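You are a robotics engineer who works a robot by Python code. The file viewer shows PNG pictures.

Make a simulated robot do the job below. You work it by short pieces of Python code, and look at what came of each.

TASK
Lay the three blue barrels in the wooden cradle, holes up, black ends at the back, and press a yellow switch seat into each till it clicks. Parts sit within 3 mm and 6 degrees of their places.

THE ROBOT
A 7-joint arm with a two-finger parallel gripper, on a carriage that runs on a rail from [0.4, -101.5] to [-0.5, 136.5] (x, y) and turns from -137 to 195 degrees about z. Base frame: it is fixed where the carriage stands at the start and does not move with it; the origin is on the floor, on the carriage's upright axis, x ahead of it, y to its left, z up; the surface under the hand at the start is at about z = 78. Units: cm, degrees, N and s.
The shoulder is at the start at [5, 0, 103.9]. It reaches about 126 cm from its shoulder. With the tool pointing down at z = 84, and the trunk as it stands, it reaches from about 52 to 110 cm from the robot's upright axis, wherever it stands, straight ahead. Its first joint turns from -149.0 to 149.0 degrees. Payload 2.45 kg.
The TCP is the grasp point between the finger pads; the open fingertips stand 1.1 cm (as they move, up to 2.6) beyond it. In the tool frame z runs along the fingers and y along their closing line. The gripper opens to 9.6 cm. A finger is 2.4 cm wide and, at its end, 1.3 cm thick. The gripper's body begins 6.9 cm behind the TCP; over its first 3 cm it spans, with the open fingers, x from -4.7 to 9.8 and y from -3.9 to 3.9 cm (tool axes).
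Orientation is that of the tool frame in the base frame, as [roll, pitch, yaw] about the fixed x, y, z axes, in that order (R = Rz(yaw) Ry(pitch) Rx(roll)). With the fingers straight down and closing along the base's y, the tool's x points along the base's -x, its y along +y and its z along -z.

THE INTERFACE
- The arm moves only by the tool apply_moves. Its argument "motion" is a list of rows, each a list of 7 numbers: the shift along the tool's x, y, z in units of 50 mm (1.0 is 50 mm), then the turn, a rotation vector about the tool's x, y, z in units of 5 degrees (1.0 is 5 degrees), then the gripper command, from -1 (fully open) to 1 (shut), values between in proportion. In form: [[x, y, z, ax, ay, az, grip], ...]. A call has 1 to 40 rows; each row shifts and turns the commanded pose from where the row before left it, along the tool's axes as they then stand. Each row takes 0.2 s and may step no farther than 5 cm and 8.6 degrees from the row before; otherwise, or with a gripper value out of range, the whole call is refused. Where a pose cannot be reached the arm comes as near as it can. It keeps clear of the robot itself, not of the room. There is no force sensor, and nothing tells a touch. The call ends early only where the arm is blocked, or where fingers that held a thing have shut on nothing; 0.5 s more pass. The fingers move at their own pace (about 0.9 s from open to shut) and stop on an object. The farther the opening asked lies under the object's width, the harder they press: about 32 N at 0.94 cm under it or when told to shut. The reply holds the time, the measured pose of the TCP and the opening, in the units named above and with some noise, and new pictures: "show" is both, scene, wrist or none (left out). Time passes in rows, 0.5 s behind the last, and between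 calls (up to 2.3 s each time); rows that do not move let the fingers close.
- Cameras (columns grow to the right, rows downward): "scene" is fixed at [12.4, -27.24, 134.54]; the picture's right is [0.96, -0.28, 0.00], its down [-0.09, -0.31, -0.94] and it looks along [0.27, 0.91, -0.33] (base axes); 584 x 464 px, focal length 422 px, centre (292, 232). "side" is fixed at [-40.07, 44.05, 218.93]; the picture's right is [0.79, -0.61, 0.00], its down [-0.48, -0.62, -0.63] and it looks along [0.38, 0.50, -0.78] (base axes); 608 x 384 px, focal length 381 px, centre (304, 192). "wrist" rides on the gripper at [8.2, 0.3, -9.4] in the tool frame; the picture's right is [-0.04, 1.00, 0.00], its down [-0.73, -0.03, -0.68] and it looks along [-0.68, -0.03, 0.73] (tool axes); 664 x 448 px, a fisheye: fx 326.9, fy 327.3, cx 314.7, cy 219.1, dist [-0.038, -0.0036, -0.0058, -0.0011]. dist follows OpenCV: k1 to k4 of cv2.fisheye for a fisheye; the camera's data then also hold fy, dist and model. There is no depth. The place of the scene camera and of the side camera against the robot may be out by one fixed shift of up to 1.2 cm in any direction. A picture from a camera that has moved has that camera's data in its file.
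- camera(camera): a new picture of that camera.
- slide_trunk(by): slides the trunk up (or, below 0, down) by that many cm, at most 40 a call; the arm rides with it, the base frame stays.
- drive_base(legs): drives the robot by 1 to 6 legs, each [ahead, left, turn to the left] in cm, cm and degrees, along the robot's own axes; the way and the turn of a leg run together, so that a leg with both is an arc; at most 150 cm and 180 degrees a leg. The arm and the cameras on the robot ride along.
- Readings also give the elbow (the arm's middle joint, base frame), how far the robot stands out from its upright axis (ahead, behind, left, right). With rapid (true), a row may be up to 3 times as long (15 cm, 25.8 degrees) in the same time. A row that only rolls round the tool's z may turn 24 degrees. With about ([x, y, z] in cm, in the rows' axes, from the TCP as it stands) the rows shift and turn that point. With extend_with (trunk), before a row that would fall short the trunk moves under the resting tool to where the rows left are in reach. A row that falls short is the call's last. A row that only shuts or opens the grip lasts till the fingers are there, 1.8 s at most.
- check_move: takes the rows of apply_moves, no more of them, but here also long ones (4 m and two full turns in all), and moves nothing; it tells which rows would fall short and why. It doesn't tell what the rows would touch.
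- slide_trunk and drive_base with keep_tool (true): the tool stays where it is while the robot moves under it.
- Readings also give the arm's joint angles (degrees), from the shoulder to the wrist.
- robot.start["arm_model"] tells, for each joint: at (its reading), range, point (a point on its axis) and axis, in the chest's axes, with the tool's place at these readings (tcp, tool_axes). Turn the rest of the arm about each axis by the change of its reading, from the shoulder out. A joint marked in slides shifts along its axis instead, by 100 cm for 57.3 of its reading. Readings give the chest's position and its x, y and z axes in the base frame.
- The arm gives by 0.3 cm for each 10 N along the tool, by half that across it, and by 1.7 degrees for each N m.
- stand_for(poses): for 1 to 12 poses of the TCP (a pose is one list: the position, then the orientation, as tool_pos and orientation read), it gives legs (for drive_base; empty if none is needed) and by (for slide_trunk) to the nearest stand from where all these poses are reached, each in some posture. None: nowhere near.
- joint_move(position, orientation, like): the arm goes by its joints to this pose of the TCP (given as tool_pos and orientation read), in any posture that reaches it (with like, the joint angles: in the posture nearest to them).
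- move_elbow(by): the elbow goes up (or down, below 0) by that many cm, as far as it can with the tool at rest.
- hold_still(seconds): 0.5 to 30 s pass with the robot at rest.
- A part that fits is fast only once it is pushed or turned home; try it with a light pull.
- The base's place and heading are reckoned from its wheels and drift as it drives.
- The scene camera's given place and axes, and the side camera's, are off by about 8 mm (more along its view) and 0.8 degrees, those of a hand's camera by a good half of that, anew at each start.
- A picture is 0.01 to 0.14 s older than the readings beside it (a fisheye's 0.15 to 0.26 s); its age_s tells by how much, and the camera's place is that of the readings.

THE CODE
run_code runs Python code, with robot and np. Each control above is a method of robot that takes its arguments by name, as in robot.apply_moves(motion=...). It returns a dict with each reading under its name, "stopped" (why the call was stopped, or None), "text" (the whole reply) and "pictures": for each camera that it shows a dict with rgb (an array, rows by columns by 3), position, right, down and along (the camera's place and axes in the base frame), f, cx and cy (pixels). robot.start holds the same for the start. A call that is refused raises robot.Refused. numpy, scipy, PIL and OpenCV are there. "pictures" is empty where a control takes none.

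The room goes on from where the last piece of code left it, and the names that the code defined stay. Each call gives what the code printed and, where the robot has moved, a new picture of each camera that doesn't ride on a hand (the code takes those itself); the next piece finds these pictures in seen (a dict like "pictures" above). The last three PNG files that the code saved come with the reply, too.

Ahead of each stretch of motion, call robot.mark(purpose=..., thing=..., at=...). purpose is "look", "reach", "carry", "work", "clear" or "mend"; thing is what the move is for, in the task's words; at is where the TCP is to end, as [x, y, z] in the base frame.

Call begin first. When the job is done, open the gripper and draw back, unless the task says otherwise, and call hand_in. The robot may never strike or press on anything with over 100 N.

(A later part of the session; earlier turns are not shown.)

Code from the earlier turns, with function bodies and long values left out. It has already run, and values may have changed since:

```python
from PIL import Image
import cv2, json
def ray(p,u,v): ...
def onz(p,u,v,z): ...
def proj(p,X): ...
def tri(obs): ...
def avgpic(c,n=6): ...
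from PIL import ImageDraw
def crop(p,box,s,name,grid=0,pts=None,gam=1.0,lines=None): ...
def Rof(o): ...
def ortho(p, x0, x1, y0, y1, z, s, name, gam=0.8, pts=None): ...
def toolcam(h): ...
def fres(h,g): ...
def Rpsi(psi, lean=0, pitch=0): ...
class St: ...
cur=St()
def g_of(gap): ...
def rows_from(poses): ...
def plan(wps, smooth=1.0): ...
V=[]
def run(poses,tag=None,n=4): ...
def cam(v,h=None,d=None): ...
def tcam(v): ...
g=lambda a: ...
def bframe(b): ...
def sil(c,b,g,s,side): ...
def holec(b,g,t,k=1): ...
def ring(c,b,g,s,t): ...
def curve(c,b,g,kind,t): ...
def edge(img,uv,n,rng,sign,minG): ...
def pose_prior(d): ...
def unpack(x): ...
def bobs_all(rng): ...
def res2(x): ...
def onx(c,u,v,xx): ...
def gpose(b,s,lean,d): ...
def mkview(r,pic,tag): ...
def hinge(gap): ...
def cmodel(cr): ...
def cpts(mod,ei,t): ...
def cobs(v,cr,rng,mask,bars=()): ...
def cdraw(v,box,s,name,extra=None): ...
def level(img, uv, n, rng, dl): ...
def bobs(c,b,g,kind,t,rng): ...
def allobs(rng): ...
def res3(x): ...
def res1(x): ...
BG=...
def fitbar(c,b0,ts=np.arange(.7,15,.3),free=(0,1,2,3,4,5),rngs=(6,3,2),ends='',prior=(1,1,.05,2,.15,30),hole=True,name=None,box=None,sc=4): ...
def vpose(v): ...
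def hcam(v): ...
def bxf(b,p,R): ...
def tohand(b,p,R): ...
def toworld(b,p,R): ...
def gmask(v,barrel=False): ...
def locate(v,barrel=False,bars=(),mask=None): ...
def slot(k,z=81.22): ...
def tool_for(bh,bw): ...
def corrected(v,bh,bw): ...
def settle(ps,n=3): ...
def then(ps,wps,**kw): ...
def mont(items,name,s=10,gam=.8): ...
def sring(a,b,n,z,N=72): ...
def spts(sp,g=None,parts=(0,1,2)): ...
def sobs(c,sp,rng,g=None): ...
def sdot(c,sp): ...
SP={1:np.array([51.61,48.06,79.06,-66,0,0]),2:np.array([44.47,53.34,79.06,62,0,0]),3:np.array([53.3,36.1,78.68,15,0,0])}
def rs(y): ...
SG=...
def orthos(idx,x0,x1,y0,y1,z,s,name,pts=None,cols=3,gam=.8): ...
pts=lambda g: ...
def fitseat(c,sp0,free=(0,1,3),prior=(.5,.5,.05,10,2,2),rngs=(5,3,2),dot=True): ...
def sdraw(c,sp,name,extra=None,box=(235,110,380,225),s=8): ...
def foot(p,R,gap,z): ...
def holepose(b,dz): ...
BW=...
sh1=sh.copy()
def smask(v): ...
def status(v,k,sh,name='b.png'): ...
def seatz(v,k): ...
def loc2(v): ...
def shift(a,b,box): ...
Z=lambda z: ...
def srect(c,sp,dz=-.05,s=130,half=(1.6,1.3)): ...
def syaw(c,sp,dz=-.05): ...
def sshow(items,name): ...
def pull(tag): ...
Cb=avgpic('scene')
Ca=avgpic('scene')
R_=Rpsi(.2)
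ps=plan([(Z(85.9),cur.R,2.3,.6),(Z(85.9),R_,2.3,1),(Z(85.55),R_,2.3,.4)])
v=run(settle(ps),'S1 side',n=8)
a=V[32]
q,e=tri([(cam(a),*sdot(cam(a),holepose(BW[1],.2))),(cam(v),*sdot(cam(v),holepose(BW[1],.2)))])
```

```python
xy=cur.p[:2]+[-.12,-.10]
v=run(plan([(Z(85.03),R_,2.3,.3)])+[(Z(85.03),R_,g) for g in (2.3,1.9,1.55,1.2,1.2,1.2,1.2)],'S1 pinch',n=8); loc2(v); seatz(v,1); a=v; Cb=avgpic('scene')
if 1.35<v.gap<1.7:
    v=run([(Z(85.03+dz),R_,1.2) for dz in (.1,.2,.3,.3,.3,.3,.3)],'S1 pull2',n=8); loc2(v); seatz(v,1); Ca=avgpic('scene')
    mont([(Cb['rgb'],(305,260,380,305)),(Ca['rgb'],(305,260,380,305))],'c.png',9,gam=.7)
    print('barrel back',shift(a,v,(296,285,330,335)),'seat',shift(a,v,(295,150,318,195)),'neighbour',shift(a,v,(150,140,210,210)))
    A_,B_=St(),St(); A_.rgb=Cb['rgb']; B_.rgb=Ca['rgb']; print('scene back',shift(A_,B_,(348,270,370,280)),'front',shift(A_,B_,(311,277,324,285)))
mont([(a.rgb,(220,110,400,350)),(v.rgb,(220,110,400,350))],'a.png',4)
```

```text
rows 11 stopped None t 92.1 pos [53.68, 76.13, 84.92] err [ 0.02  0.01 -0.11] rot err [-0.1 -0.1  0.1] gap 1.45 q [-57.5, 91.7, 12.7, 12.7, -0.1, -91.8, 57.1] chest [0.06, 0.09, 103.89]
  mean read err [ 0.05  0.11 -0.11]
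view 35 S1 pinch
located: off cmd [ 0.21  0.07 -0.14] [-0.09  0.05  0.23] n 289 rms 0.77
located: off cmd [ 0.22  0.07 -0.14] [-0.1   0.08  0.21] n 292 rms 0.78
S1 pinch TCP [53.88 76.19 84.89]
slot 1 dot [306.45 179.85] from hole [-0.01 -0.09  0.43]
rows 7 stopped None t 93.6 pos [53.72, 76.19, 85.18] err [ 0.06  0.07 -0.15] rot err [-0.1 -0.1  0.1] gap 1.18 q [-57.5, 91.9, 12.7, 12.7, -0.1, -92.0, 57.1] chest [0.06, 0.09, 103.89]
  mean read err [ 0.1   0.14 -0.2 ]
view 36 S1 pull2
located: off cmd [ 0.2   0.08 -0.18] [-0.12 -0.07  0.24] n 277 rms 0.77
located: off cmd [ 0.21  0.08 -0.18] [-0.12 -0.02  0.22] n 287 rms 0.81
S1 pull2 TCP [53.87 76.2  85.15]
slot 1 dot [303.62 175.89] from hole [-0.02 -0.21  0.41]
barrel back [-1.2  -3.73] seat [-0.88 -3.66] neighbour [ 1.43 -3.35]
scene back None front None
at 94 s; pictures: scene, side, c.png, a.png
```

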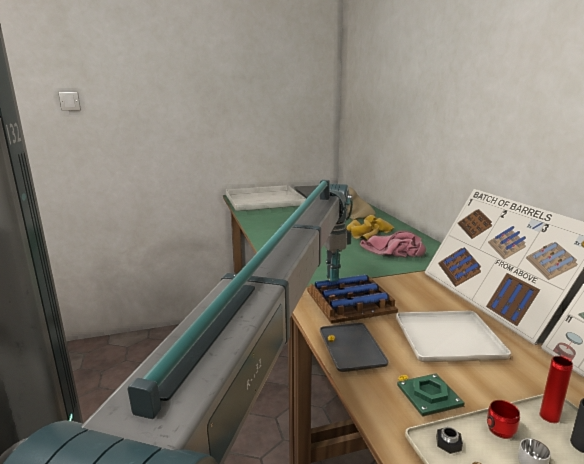

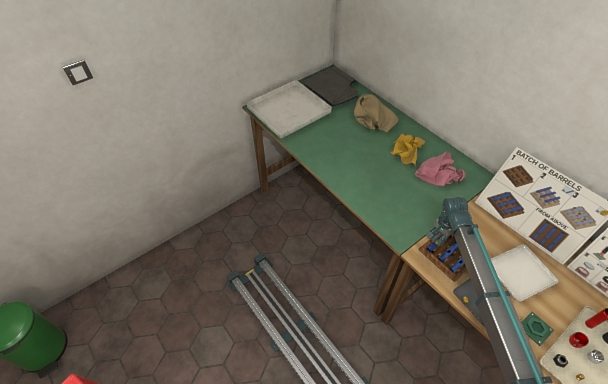

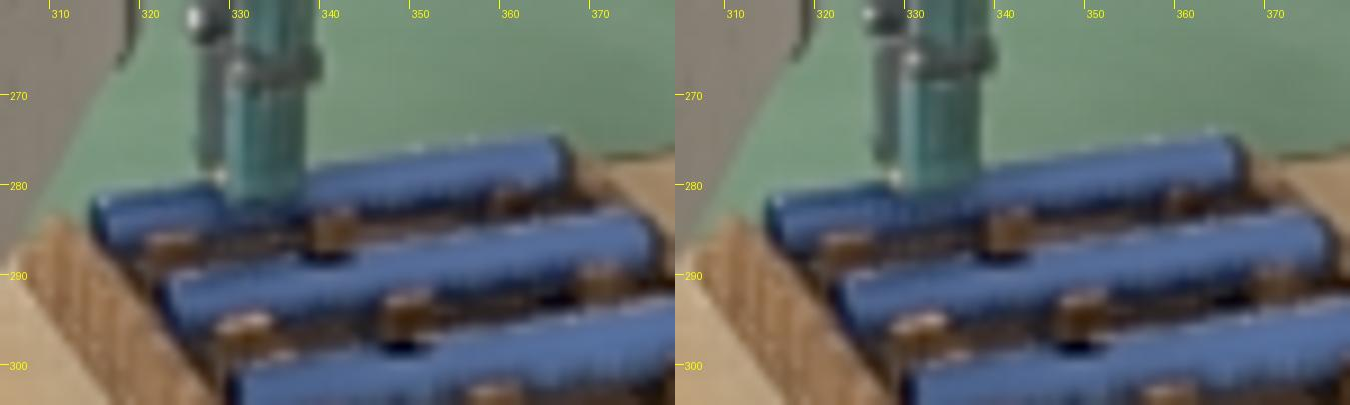

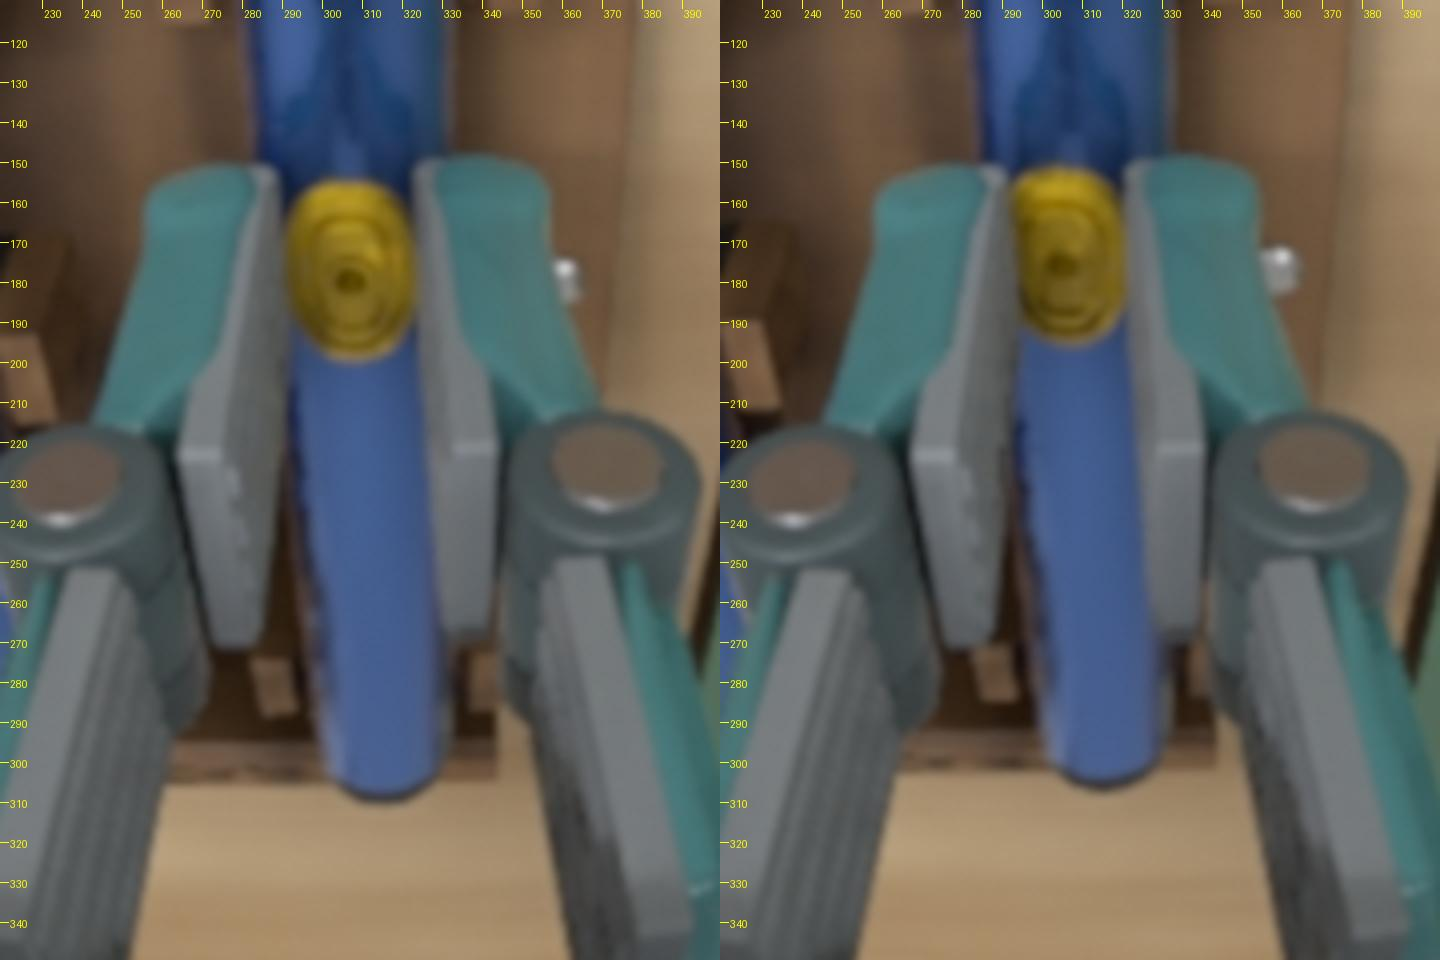

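```python
for i in (34,35,36):
    v=V[i]; c=cam(v); c['mask']=gmask(v)
    for k in (0,1):
        b=fitbar(c,BW[k],ts=np.r_[np.arange(.4,3.6,.2),np.arange(13,15,.3)],ends='OK',hole=(k==0),prior=(1,1,.3,.2,.02,30),name='a.png' if k else 'c.png',box=(110,0,400,330),sc=3.5)
    d=sdot(c,holepose(b,.25)); q=onx(c,*d,b[0]+BG[2]); print('   seat rel axis',q-b[:3]-[0,np.radians(b[3])*5.16,0])
cdraw(V[36],(0,0,460,340),3,'b.png')
```

```text
bar [48.83 70.32 81.35  0.23  0.   -2.68] bias 1.94 rms 1.38 n [16, 13, 30, 6, 0]
bar [48.73 76.23 81.37  0.15 -0.   -0.42] bias 1.72 rms 1.07 n [23, 23, 8, 8]
   seat rel axis [ 5.13 -0.04  1.31]
bar [48.85 70.32 81.4   0.23  0.   -1.96] bias 1.87 rms 1.42 n [16, 13, 30, 6, 0]
bar [48.77 76.23 81.35  0.   -0.   -0.42] bias 1.60 rms 0.99 n [20, 23, 7, 8]
   seat rel axis [ 5.13 -0.07  1.35]
bar [48.86 70.32 81.38  0.22  0.   -2.22] bias 2.05 rms 1.42 n [16, 14, 30, 6, 0]
bar [48.74 76.24 81.37  0.12  0.   -0.42] bias 1.53 rms 0.56 n [18, 19, 7, 8]
   seat rel axis [ 5.13 -0.22  1.32]
at 94 s; pictures: c.png, a.png, b.png
```

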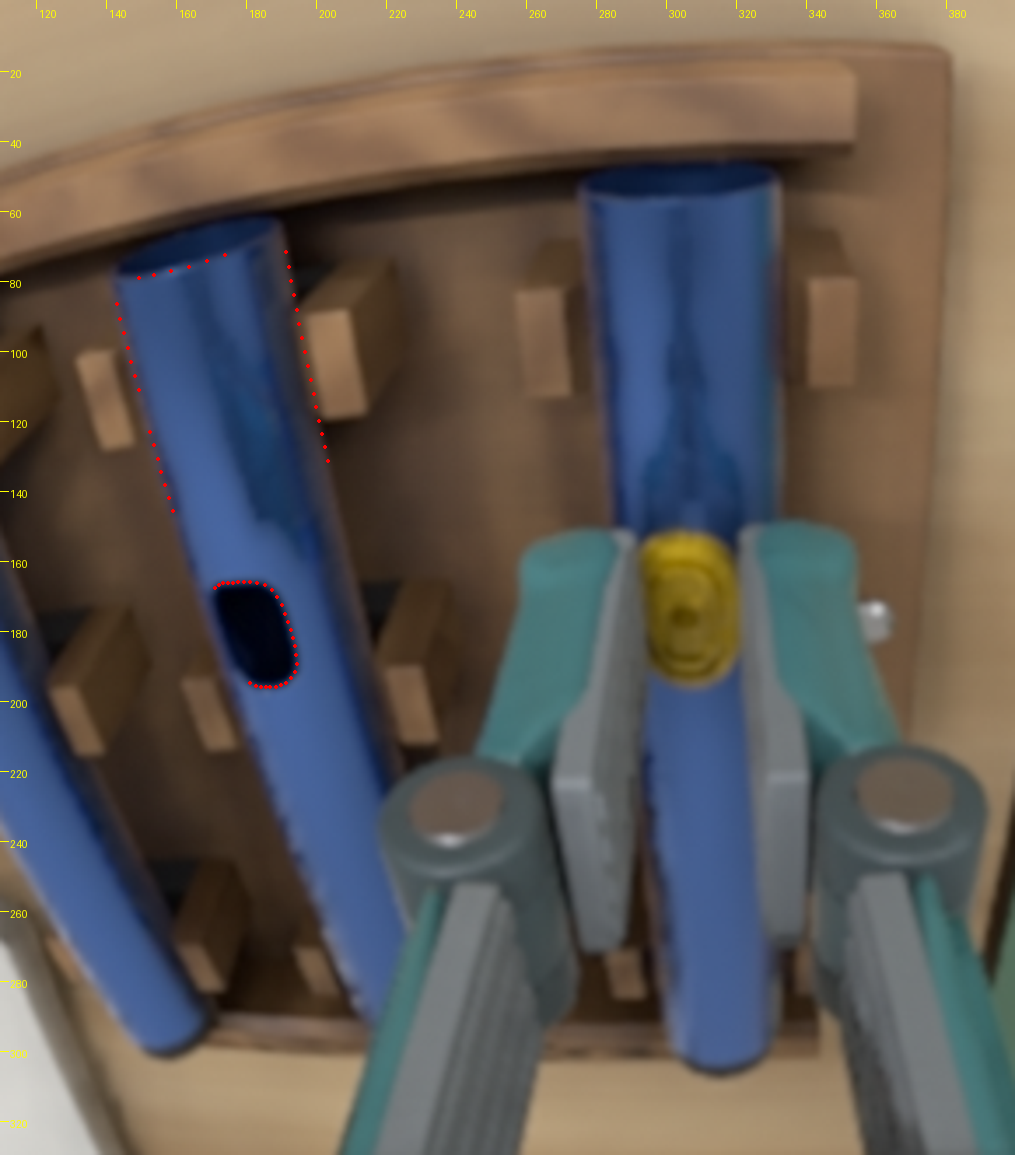

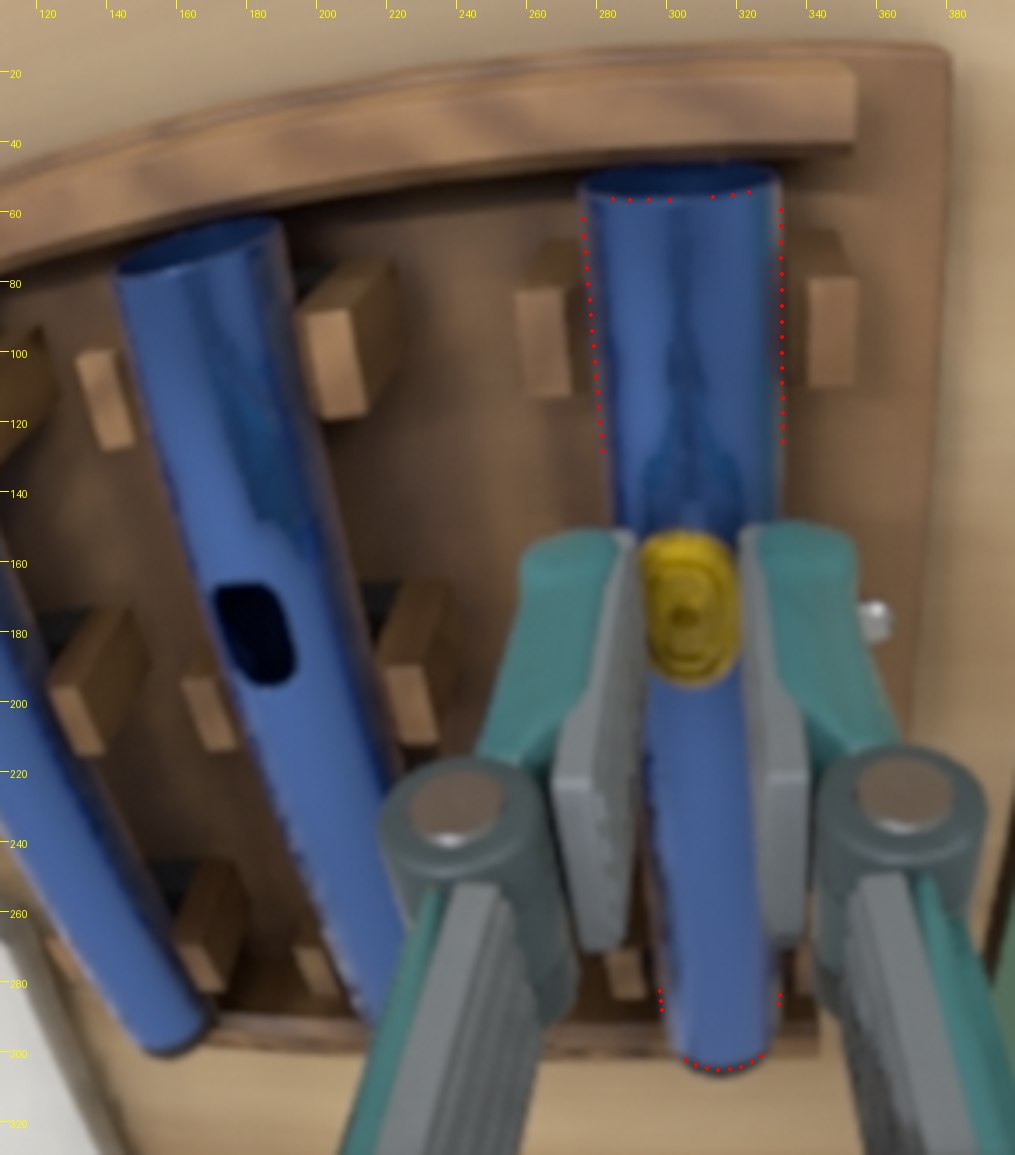

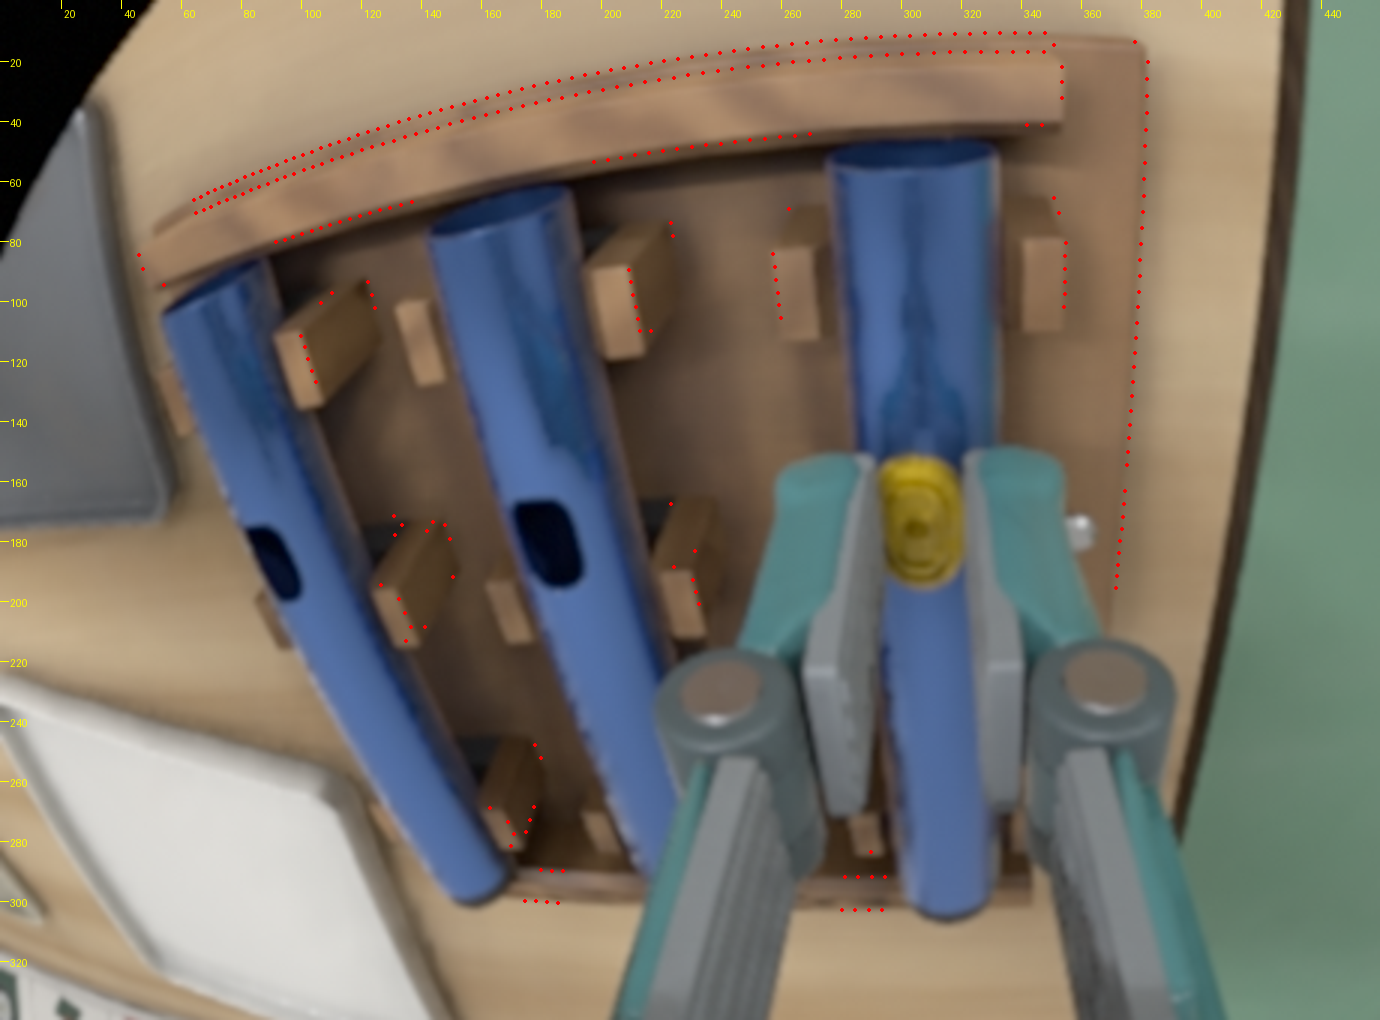

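```python
xy=cur.p[:2]+[-.3,.05]
robot.mark(purpose='mend',thing='second blue barrel',at=Z(83.4).tolist())
p0_=cur.p+[0,0,.12]
ps=[(p0_,R_,g) for g in (1.6,2.4,3.2,3.2)]
ps=then(ps,[(Z(83.5),R_,3.2,.8)]); ps+=[(Z(83.5),R_,g) for g in (2.9,2.55,2.2,1.8,1.5,1.5,1.5)]
v=run(ps,'C regrip',n=8)
def barseat(v,b0,name='a.png'):
    c=hcam(v); b=fitbar(c,b0,ts=np.r_[np.arange(.3,3.4,.15),np.arange(12,15,.3)],ends='OK',hole=False,prior=(1,1,.3,.3,.1,30),name=name,box=(220,0,400,350),sc=3.3)
    o,M=bframe(b); c['mask']=None; d=sdot(c,np.r_[o+M@[BG[2],0,1.32],0,0,0]); o2,r=ray(c,*d); b[5]=0; o,M=bframe(b)
    e=M.T@(o2-o); r=M.T@r; q=e+r*(BG[2]-e[0])/r[0]; b[5]=np.degrees(np.arcsin(q[1]/1.32)); print('dot',d,'rel axis',q,'roll in hand %.1f'%b[5],'world',toworld(b,*vpose(v))); return b
bh=barseat(v,np.array([-4.83,0,-2.02,0,0,-9.]))
```

```text
rows 16 stopped None t 97.9 pos [53.33, 76.28, 83.5] err [-0.03  0.11  0.  ] rot err [-0.1 -0.1  0.1] gap 2.25 q [-57.6, 90.8, 12.7, 12.7, -0.2, -90.8, 57.3] chest [0.06, 0.09, 103.89]
  mean read err [0.06 0.12 0.  ]
view 37 C regrip
bar [-4.8   0.02 -1.99  0.04 -0.01 -9.  ] bias 1.59 rms 1.10 n [28, 27, 8, 8]
dot [303.72 209.14] rel axis [ 5.13 -0.17  1.34] roll in hand -7.2 world [48.59 76.21 81.46  0.31 -0.11 -7.11]
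at 98 s; pictures: scene, side, a.png
```

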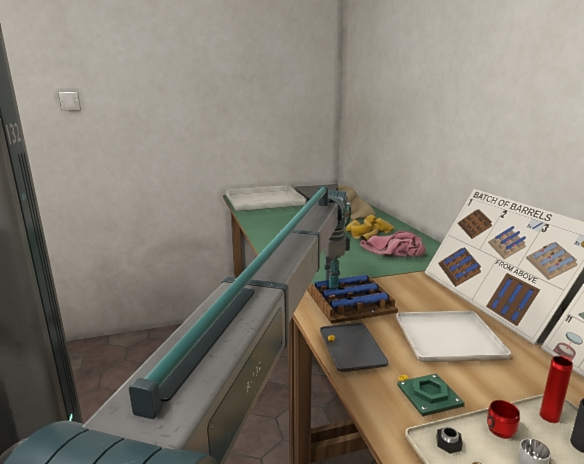

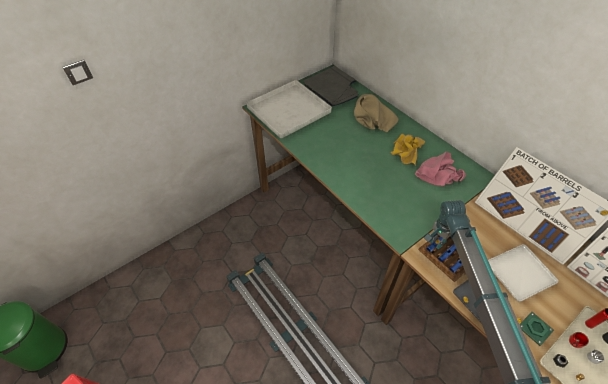

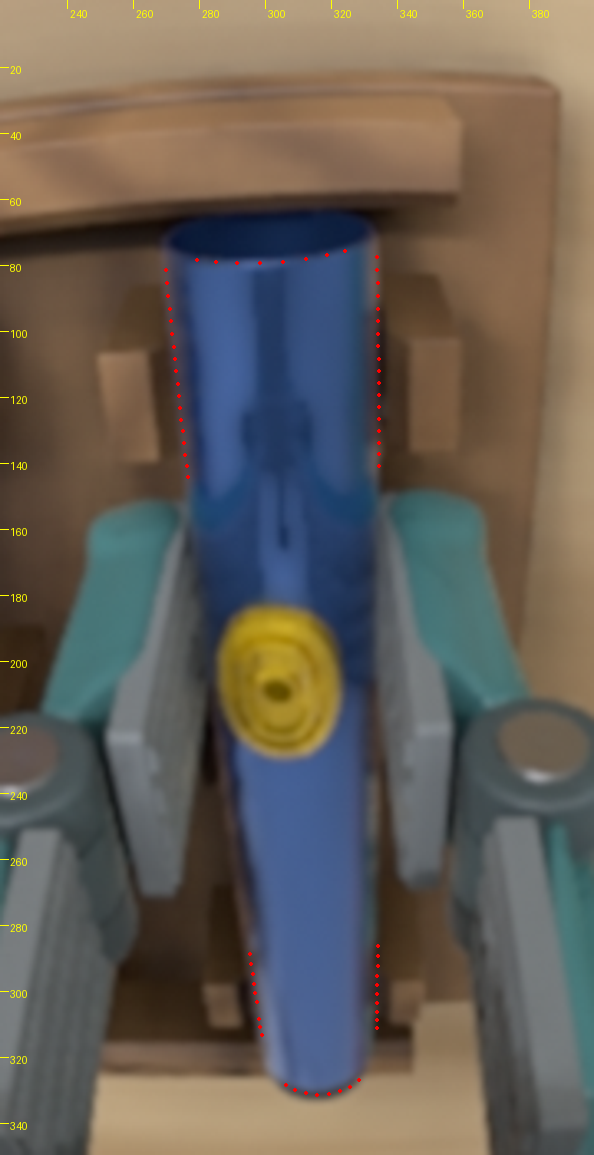

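```python
# card's plan view, rectified by the plate's corners
def cardrect(v,corners,name):
    c=toolcam(np.zeros(6)); d=np.array([ray(c,*q)[1] for q in corners]); m=d.mean(0); m/=np.linalg.norm(m)
    e1=np.cross(m,[0,1,.3]); e1/=np.linalg.norm(e1); e2=np.cross(m,e1); pl=np.c_[d@e1/(d@m),d@e2/(d@m)]
    Hm=cv2.getPerspectiveTransform(np.float32([[60,60],[820,60],[820,820],[60,820]]),pl.astype(np.float32))
    g=np.mgrid[:880,:880][::-1].reshape(2,-1).T; q=cv2.perspectiveTransform(g[None].astype(np.float64),Hm)[0]
    uv=proj(c,c['position']+m+np.outer(q[:,0],e1)+np.outer(q[:,1],e2)).astype(np.float32)
    a=cv2.remap(v.rgb.astype(np.float32),uv[:,0].reshape(880,880),uv[:,1].reshape(880,880),cv2.INTER_CUBIC); crop(np.clip(a*1.7,0,255),(0,0,880,880),1,name,grid=40)
cardrect(V[1],[(22.5,157),(95.5,102.5),(127,178.5),(65,233.5)],'a.png')
for i in (34,36,37):
    c=hcam(V[i]); p=V[i].pr[2]
    print(i,p)
orthos([5,24,32],46.5,50.5,70.5,76.5,80.78,75,'b.png',cols=3,gam=.6)
orthos([1,7,24],63,67,73,79,80.78,75,'c.png',cols=3,gam=.6)
```

```text
34 85.4526077614767
36 85.13326165539154
37 83.50183742133406
at 98 s; pictures: a.png, b.png, c.png
```

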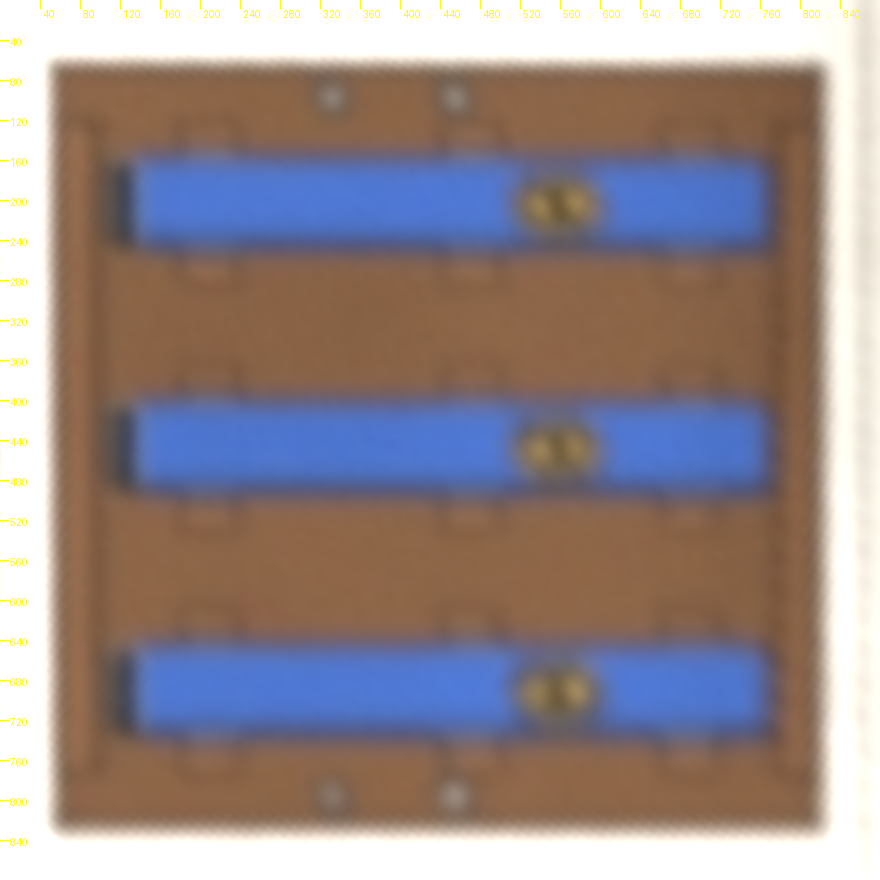

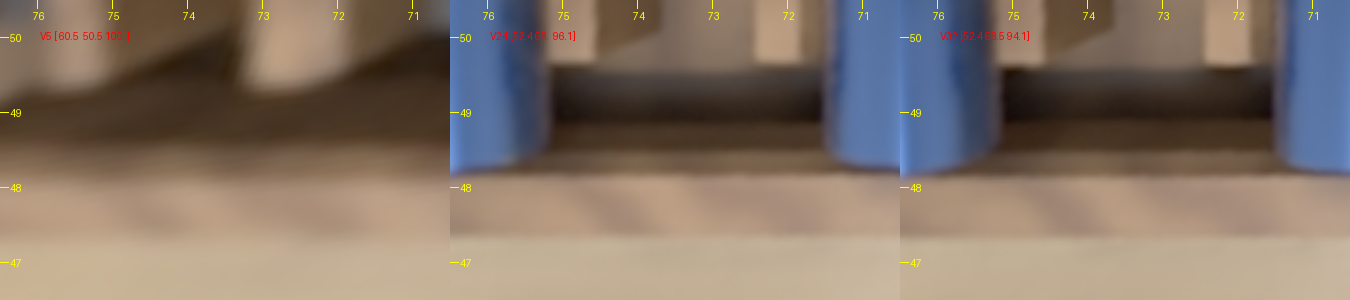

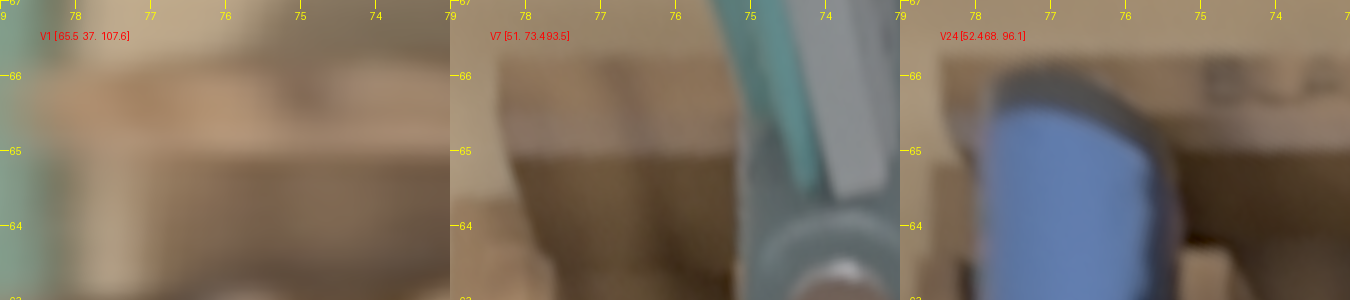

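```python
ax=cur.p+cur.R[:,2]*2.0; ps=[]
for t,dz in zip((0,.1,.35,.65,.9,1,1,1,1,1,1),(.1,.15,.15,.15,.15,.1,.03,-.02,-.02,-.02,-.02)):
    Q=Rpsi(.2,-7*t); ps.append((ax+[.02*t,0,dz]-Q[:,2]*2.0,Q,1.5))
robot.mark(purpose='mend',thing='second blue barrel',at=ps[-1][0].tolist())
v=run(ps,'C rolled',n=8); loc2(V[37]); loc2(v); print('before',toworld(bh,*vpose(V[37]))); b2=barseat(v,bh)
```

```text
rows 11 stopped None t 100.2 pos [53.44, 76.41, 83.36] err [ 0.06 -0.   -0.11] rot err [0.1 0.  0.1] gap 2.25 q [-58.5, 90.7, 13.4, 13.4, -3.6, -96.5, 58.0] chest [0.06, 0.1, 103.89]
  mean read err [ 0.14  0.02 -0.08]
view 38 C rolled
located: off cmd [ 0.03  0.07 -0.18] [-0.12 -0.73  0.4 ] n 272 rms 1.17
located: off cmd [ 0.02  0.09 -0.18] [-0.22 -0.65  0.62] n 246 rms 1.11
C regrip TCP [53.38 76.26 83.32]
located: off cmd [ 0.24  0.06 -0.12] [-0.02  0.19  0.21] n 203 rms 0.82
located: off cmd [ 0.29  0.06 -0.11] [0.03 0.44 0.05] n 264 rms 0.91
C rolled TCP [53.67 76.47 83.36]
before [48.61 76.2  81.28  0.85 -0.65 -6.95]
bar [-4.81  0.05 -1.99 -0.12 -0.01 -7.18] bias 2.06 rms 1.25 n [28, 28, 8, 8]
dot [303.5  209.08] rel axis [ 5.13 -0.19  1.34] roll in hand -8.1 world [48.85 76.25 81.42  0.13  0.41 -1.09]
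at 100 s; pictures: scene, side, a.png
```

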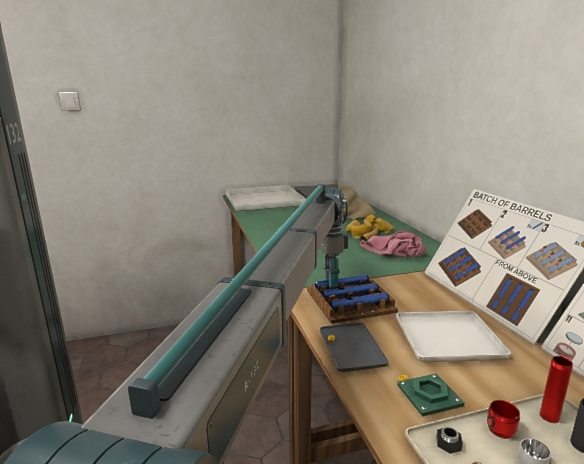

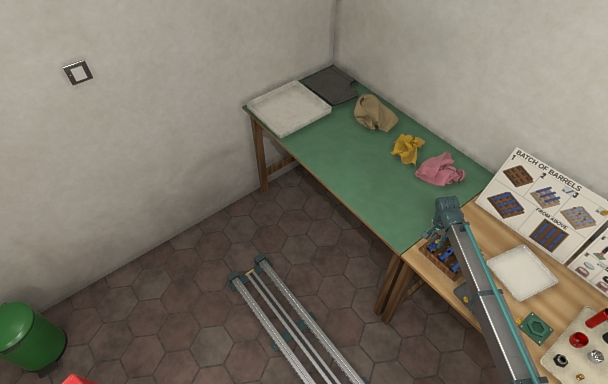

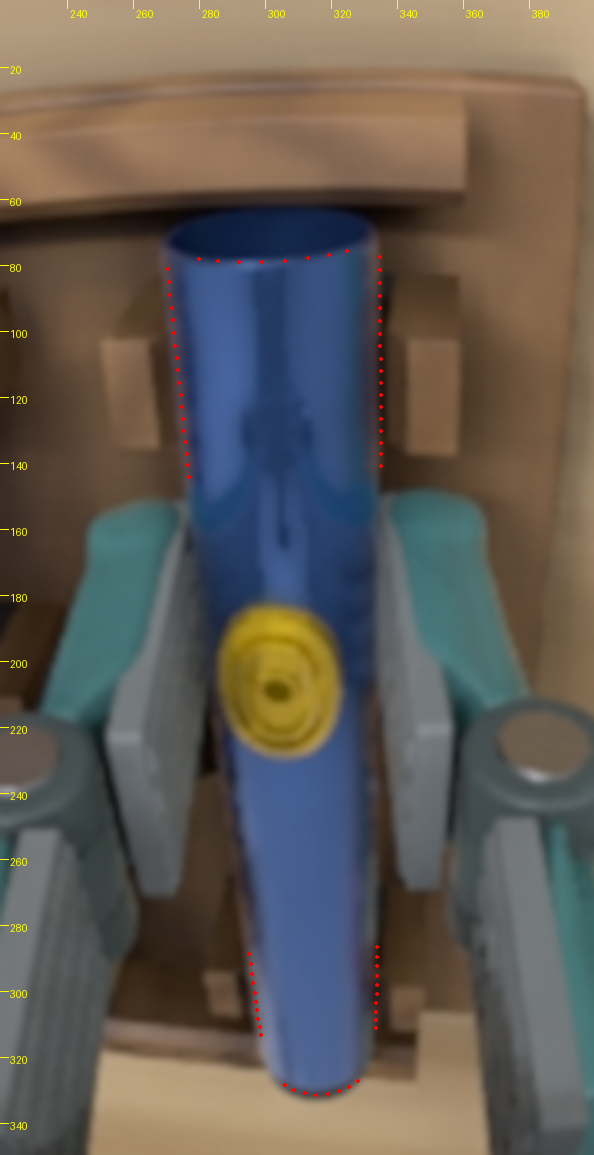

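```python
_cm=cmodel
def cmodel(cr):
    E,Bx,o,M=_cm(cr); pl=cr[4]
    bad=(np.abs(E[:,0]+pl)<1e-6)&(np.abs(E[:,3]+pl)<1e-6)&((E[:,2]<.1)|(E[:,5]<.1))
    return E[~bad],Bx,o,M
pr=cur.p+[0,0,-.03]; Rr=cur.R.copy(); robot.mark(purpose='clear',thing='second blue barrel',at=(pr-Rr[:,2]*4.5).tolist())
v=run([(pr,Rr,g) for g in (1.8,2.2,2.6,3.1,3.1,3.1)],'C released2',n=8); loc2(v); b2=barseat(v,bh)
Rg=Rpsi(-19); SP[2]=np.array([44.49,53.39,79.12,59.4,0,0]); pg=SP[2][:3]-Rg[:,0]*.45; pg[2]=81.35
orthos([22],40.5,49,49,58.5,78.87,90,'b.png',pts=foot(pg,Rg,2.78,78.87),cols=1)
```

```text
rows 6 stopped None t 102.4 pos [53.33, 76.52, 83.32] err [-0.05  0.11 -0.12] rot err [0.1 0.  0.1] gap 3.06 q [-58.5, 90.6, 13.4, 13.4, -3.6, -96.5, 58.0] chest [0.06, 0.09, 103.89]
  mean read err [ 0.02  0.09 -0.07]
view 39 C released2
located: off cmd [-0.04  0.05 -0.16] [ 0.04 -0.17  0.35] n 211 rms 0.66
located: off cmd [-0.04  0.05 -0.16] [ 0.06 -0.17  0.31] n 218 rms 0.64
C released2 TCP [53.34 76.47 83.28]
bar [-4.74  0.06 -1.9  -0.15 -0.01 -7.18] bias 2.12 rms 1.01 n [31, 31, 7, 8]
dot [303.41 211.31] rel axis [ 5.13 -0.2   1.31] roll in hand -8.7 world [48.61 76.25 81.37  0.36 -0.2  -1.75]
at 102 s; pictures: scene, side, a.png, b.png
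```

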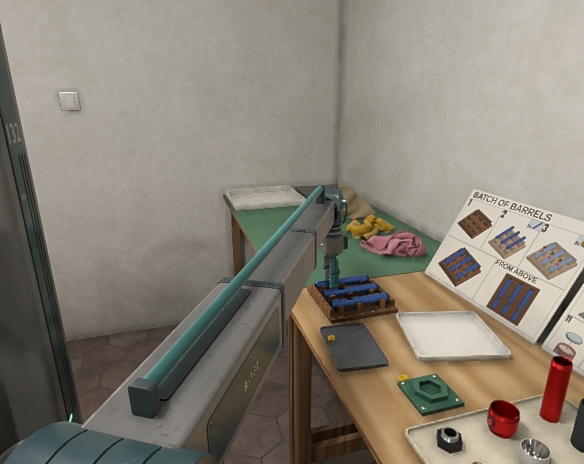

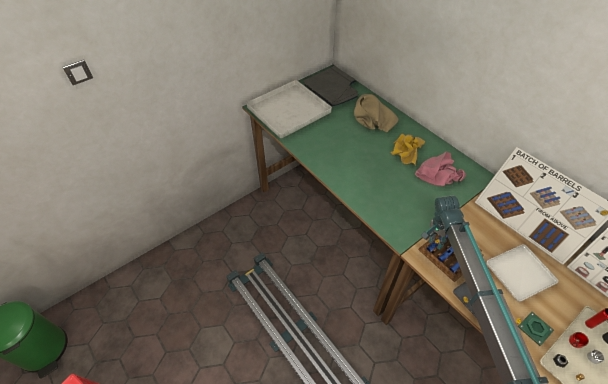

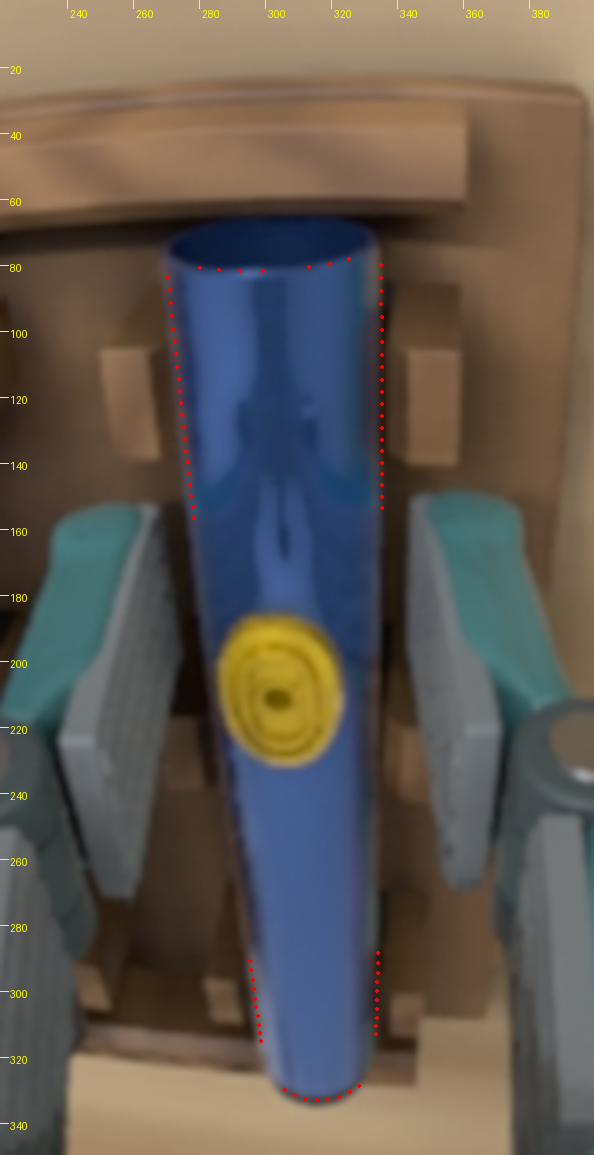

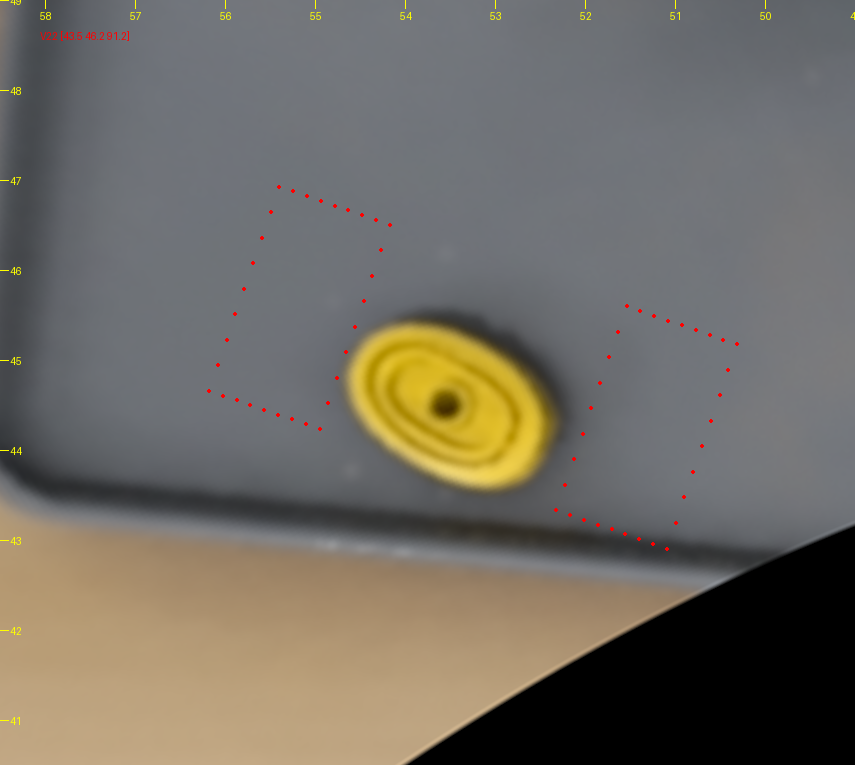

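```python
pg=SP[2][:3]-Rg[:,0]*.5-[.03,.05,0]; pg[2]=81.35
robot.mark(purpose='reach',thing='second yellow switch seat',at=pg.tolist())
up=cur.p-cur.R[:,2]*4.8
ps=settle(plan([(up,cur.R,3.1,1.5),(pg+[1,3,6],Rg,2.75,3.5),(pg+[0,0,2.8],Rg,2.75,2.2),(pg+[0,0,.9],Rg,2.75,1.2)]))
print(robot.check_move(motion=rows_from(ps))['text'])
v=run(ps,'S2 near',n=8)
sp=fitseat(cam(v),SP[2]); print(tohand(sp,*vpose(v)))
sdraw(cam(v),sp,'a.png',foot(v.p,v.R,v.gap,78.87),box=(225,100,390,215))
```

```text
every row is in reach
rows 19 stopped None t 106.3 pos [44.95, 53.14, 82.26] err [ 0.02 -0.04  0.01] rot err [-0.06  0.13  0.1 ] gap 2.75 q [-53.1, 90.0, 5.9, 5.9, -0.1, -90.1, 72.1] chest [0.06, 0.09, 103.89]
  mean read err [ 0.12 -0.01  0.04]
view 40 S2 near
seat [44.5  53.37 79.12 59.03  0.    0.  ] rms 1.01 n 35 dot [307.29 157.7 ] [ 0.42 -0.23]
[-0.52  0.03 -3.11 77.98 -0.04  0.  ]
at 106 s; pictures: scene, side, a.png
```

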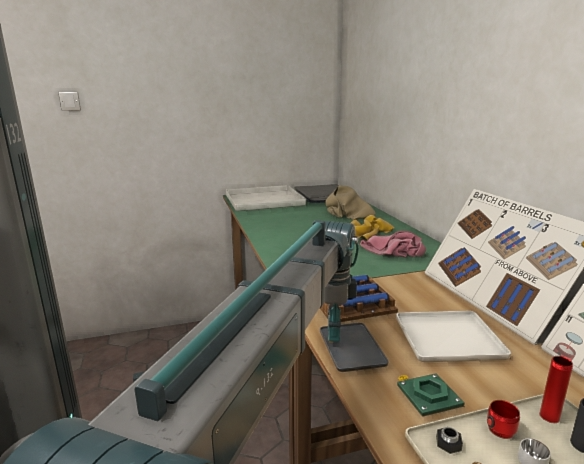

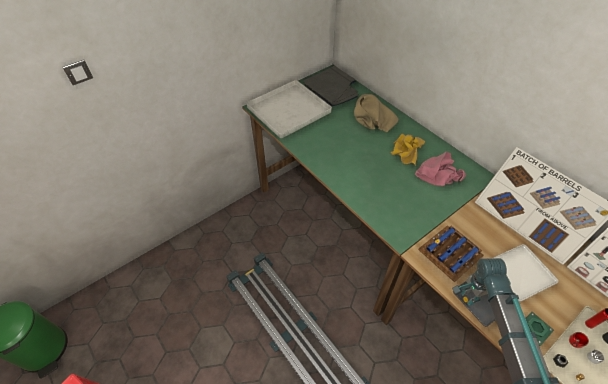

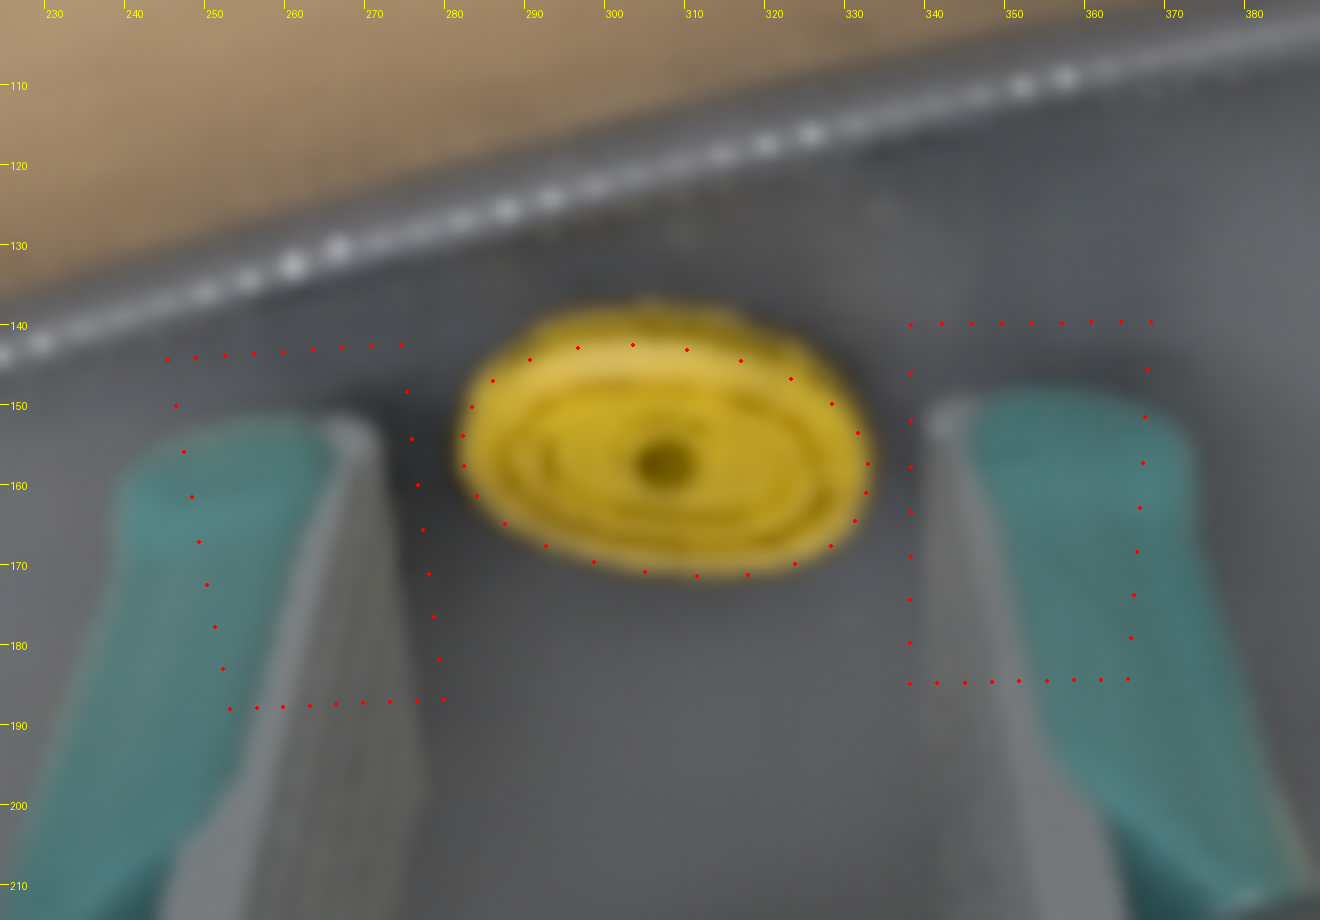

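```python
pg=cur.p+Rg[:,0]*.06+Rg[:,1]*.03; pg[2]=81.32
v=run(plan([(pg,Rg,2.75,.6)])+[(pg,Rg,g) for g in (2.75,2.35,2.35,1.8,1.8,1.8,1.8)],'S2 grip',n=8)
sp=fitseat(cam(v),sp); sh=tohand(sp,*vpose(v)); print(sh)
sdraw(cam(v),sp,'a.png')
loc2(v); sp_=fitseat(cam(v),sp); print(tohand(sp_,*vpose(v)))
loc2(V[23]); sp_=fitseat(cam(V[23]),SP[1]); print(tohand(sp_,*vpose(V[23])))
```

```text
rows 11 stopped None t 109.0 pos [44.89, 53.25, 81.12] err [ 0.    0.02 -0.2 ] rot err [-0.06  0.13  0.1 ] gap 2.24 q [-53.1, 89.1, 5.9, 5.9, -0.1, -89.2, 72.1] chest [0.06, 0.09, 103.89]
  mean read err [ 0.11  0.03 -0.09]
view 41 S2 grip
seat [44.48 53.37 79.12 57.94  0.    0.  ] rms 1.28 n 35 dot [305.5  171.19] [ 0.76 -0.32]
[-0.47 -0.02 -2.13 76.9  -0.05 -0.02]
located: off cmd [ 0.05 -0.02 -0.15] [-0.13  0.04  0.13] n 172 rms 0.41
located: off cmd [ 0.05 -0.02 -0.15] [-0.14  0.04  0.13] n 173 rms 0.44
S2 grip TCP [44.94 53.21 81.17]
seat [44.43 53.35 79.12 58.26  0.    0.  ] rms 1.48 n 35 dot [305.5  171.19] [ 0.74 -0.37]
[-0.53 -0.02 -2.05 77.13 -0.14 -0.04]
located: off cmd [ 0.03  0.11 -0.18] [0.05 0.07 0.05] n 158 rms 0.60
located: off cmd [ 0.03  0.11 -0.18] [0.05 0.07 0.05] n 158 rms 0.60
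S1 grip TCP [51.14 48.07 81.11]
seat [ 51.53  48.19  79.1  -66.95   0.     0.  ] rms 1.49 n 36 dot [307.92 189.44] [-0.28  0.07]
[  0.4   -0.01  -2.01 -83.8   -0.07  -0.05]
at 109 s; pictures: scene, side, a.png
```

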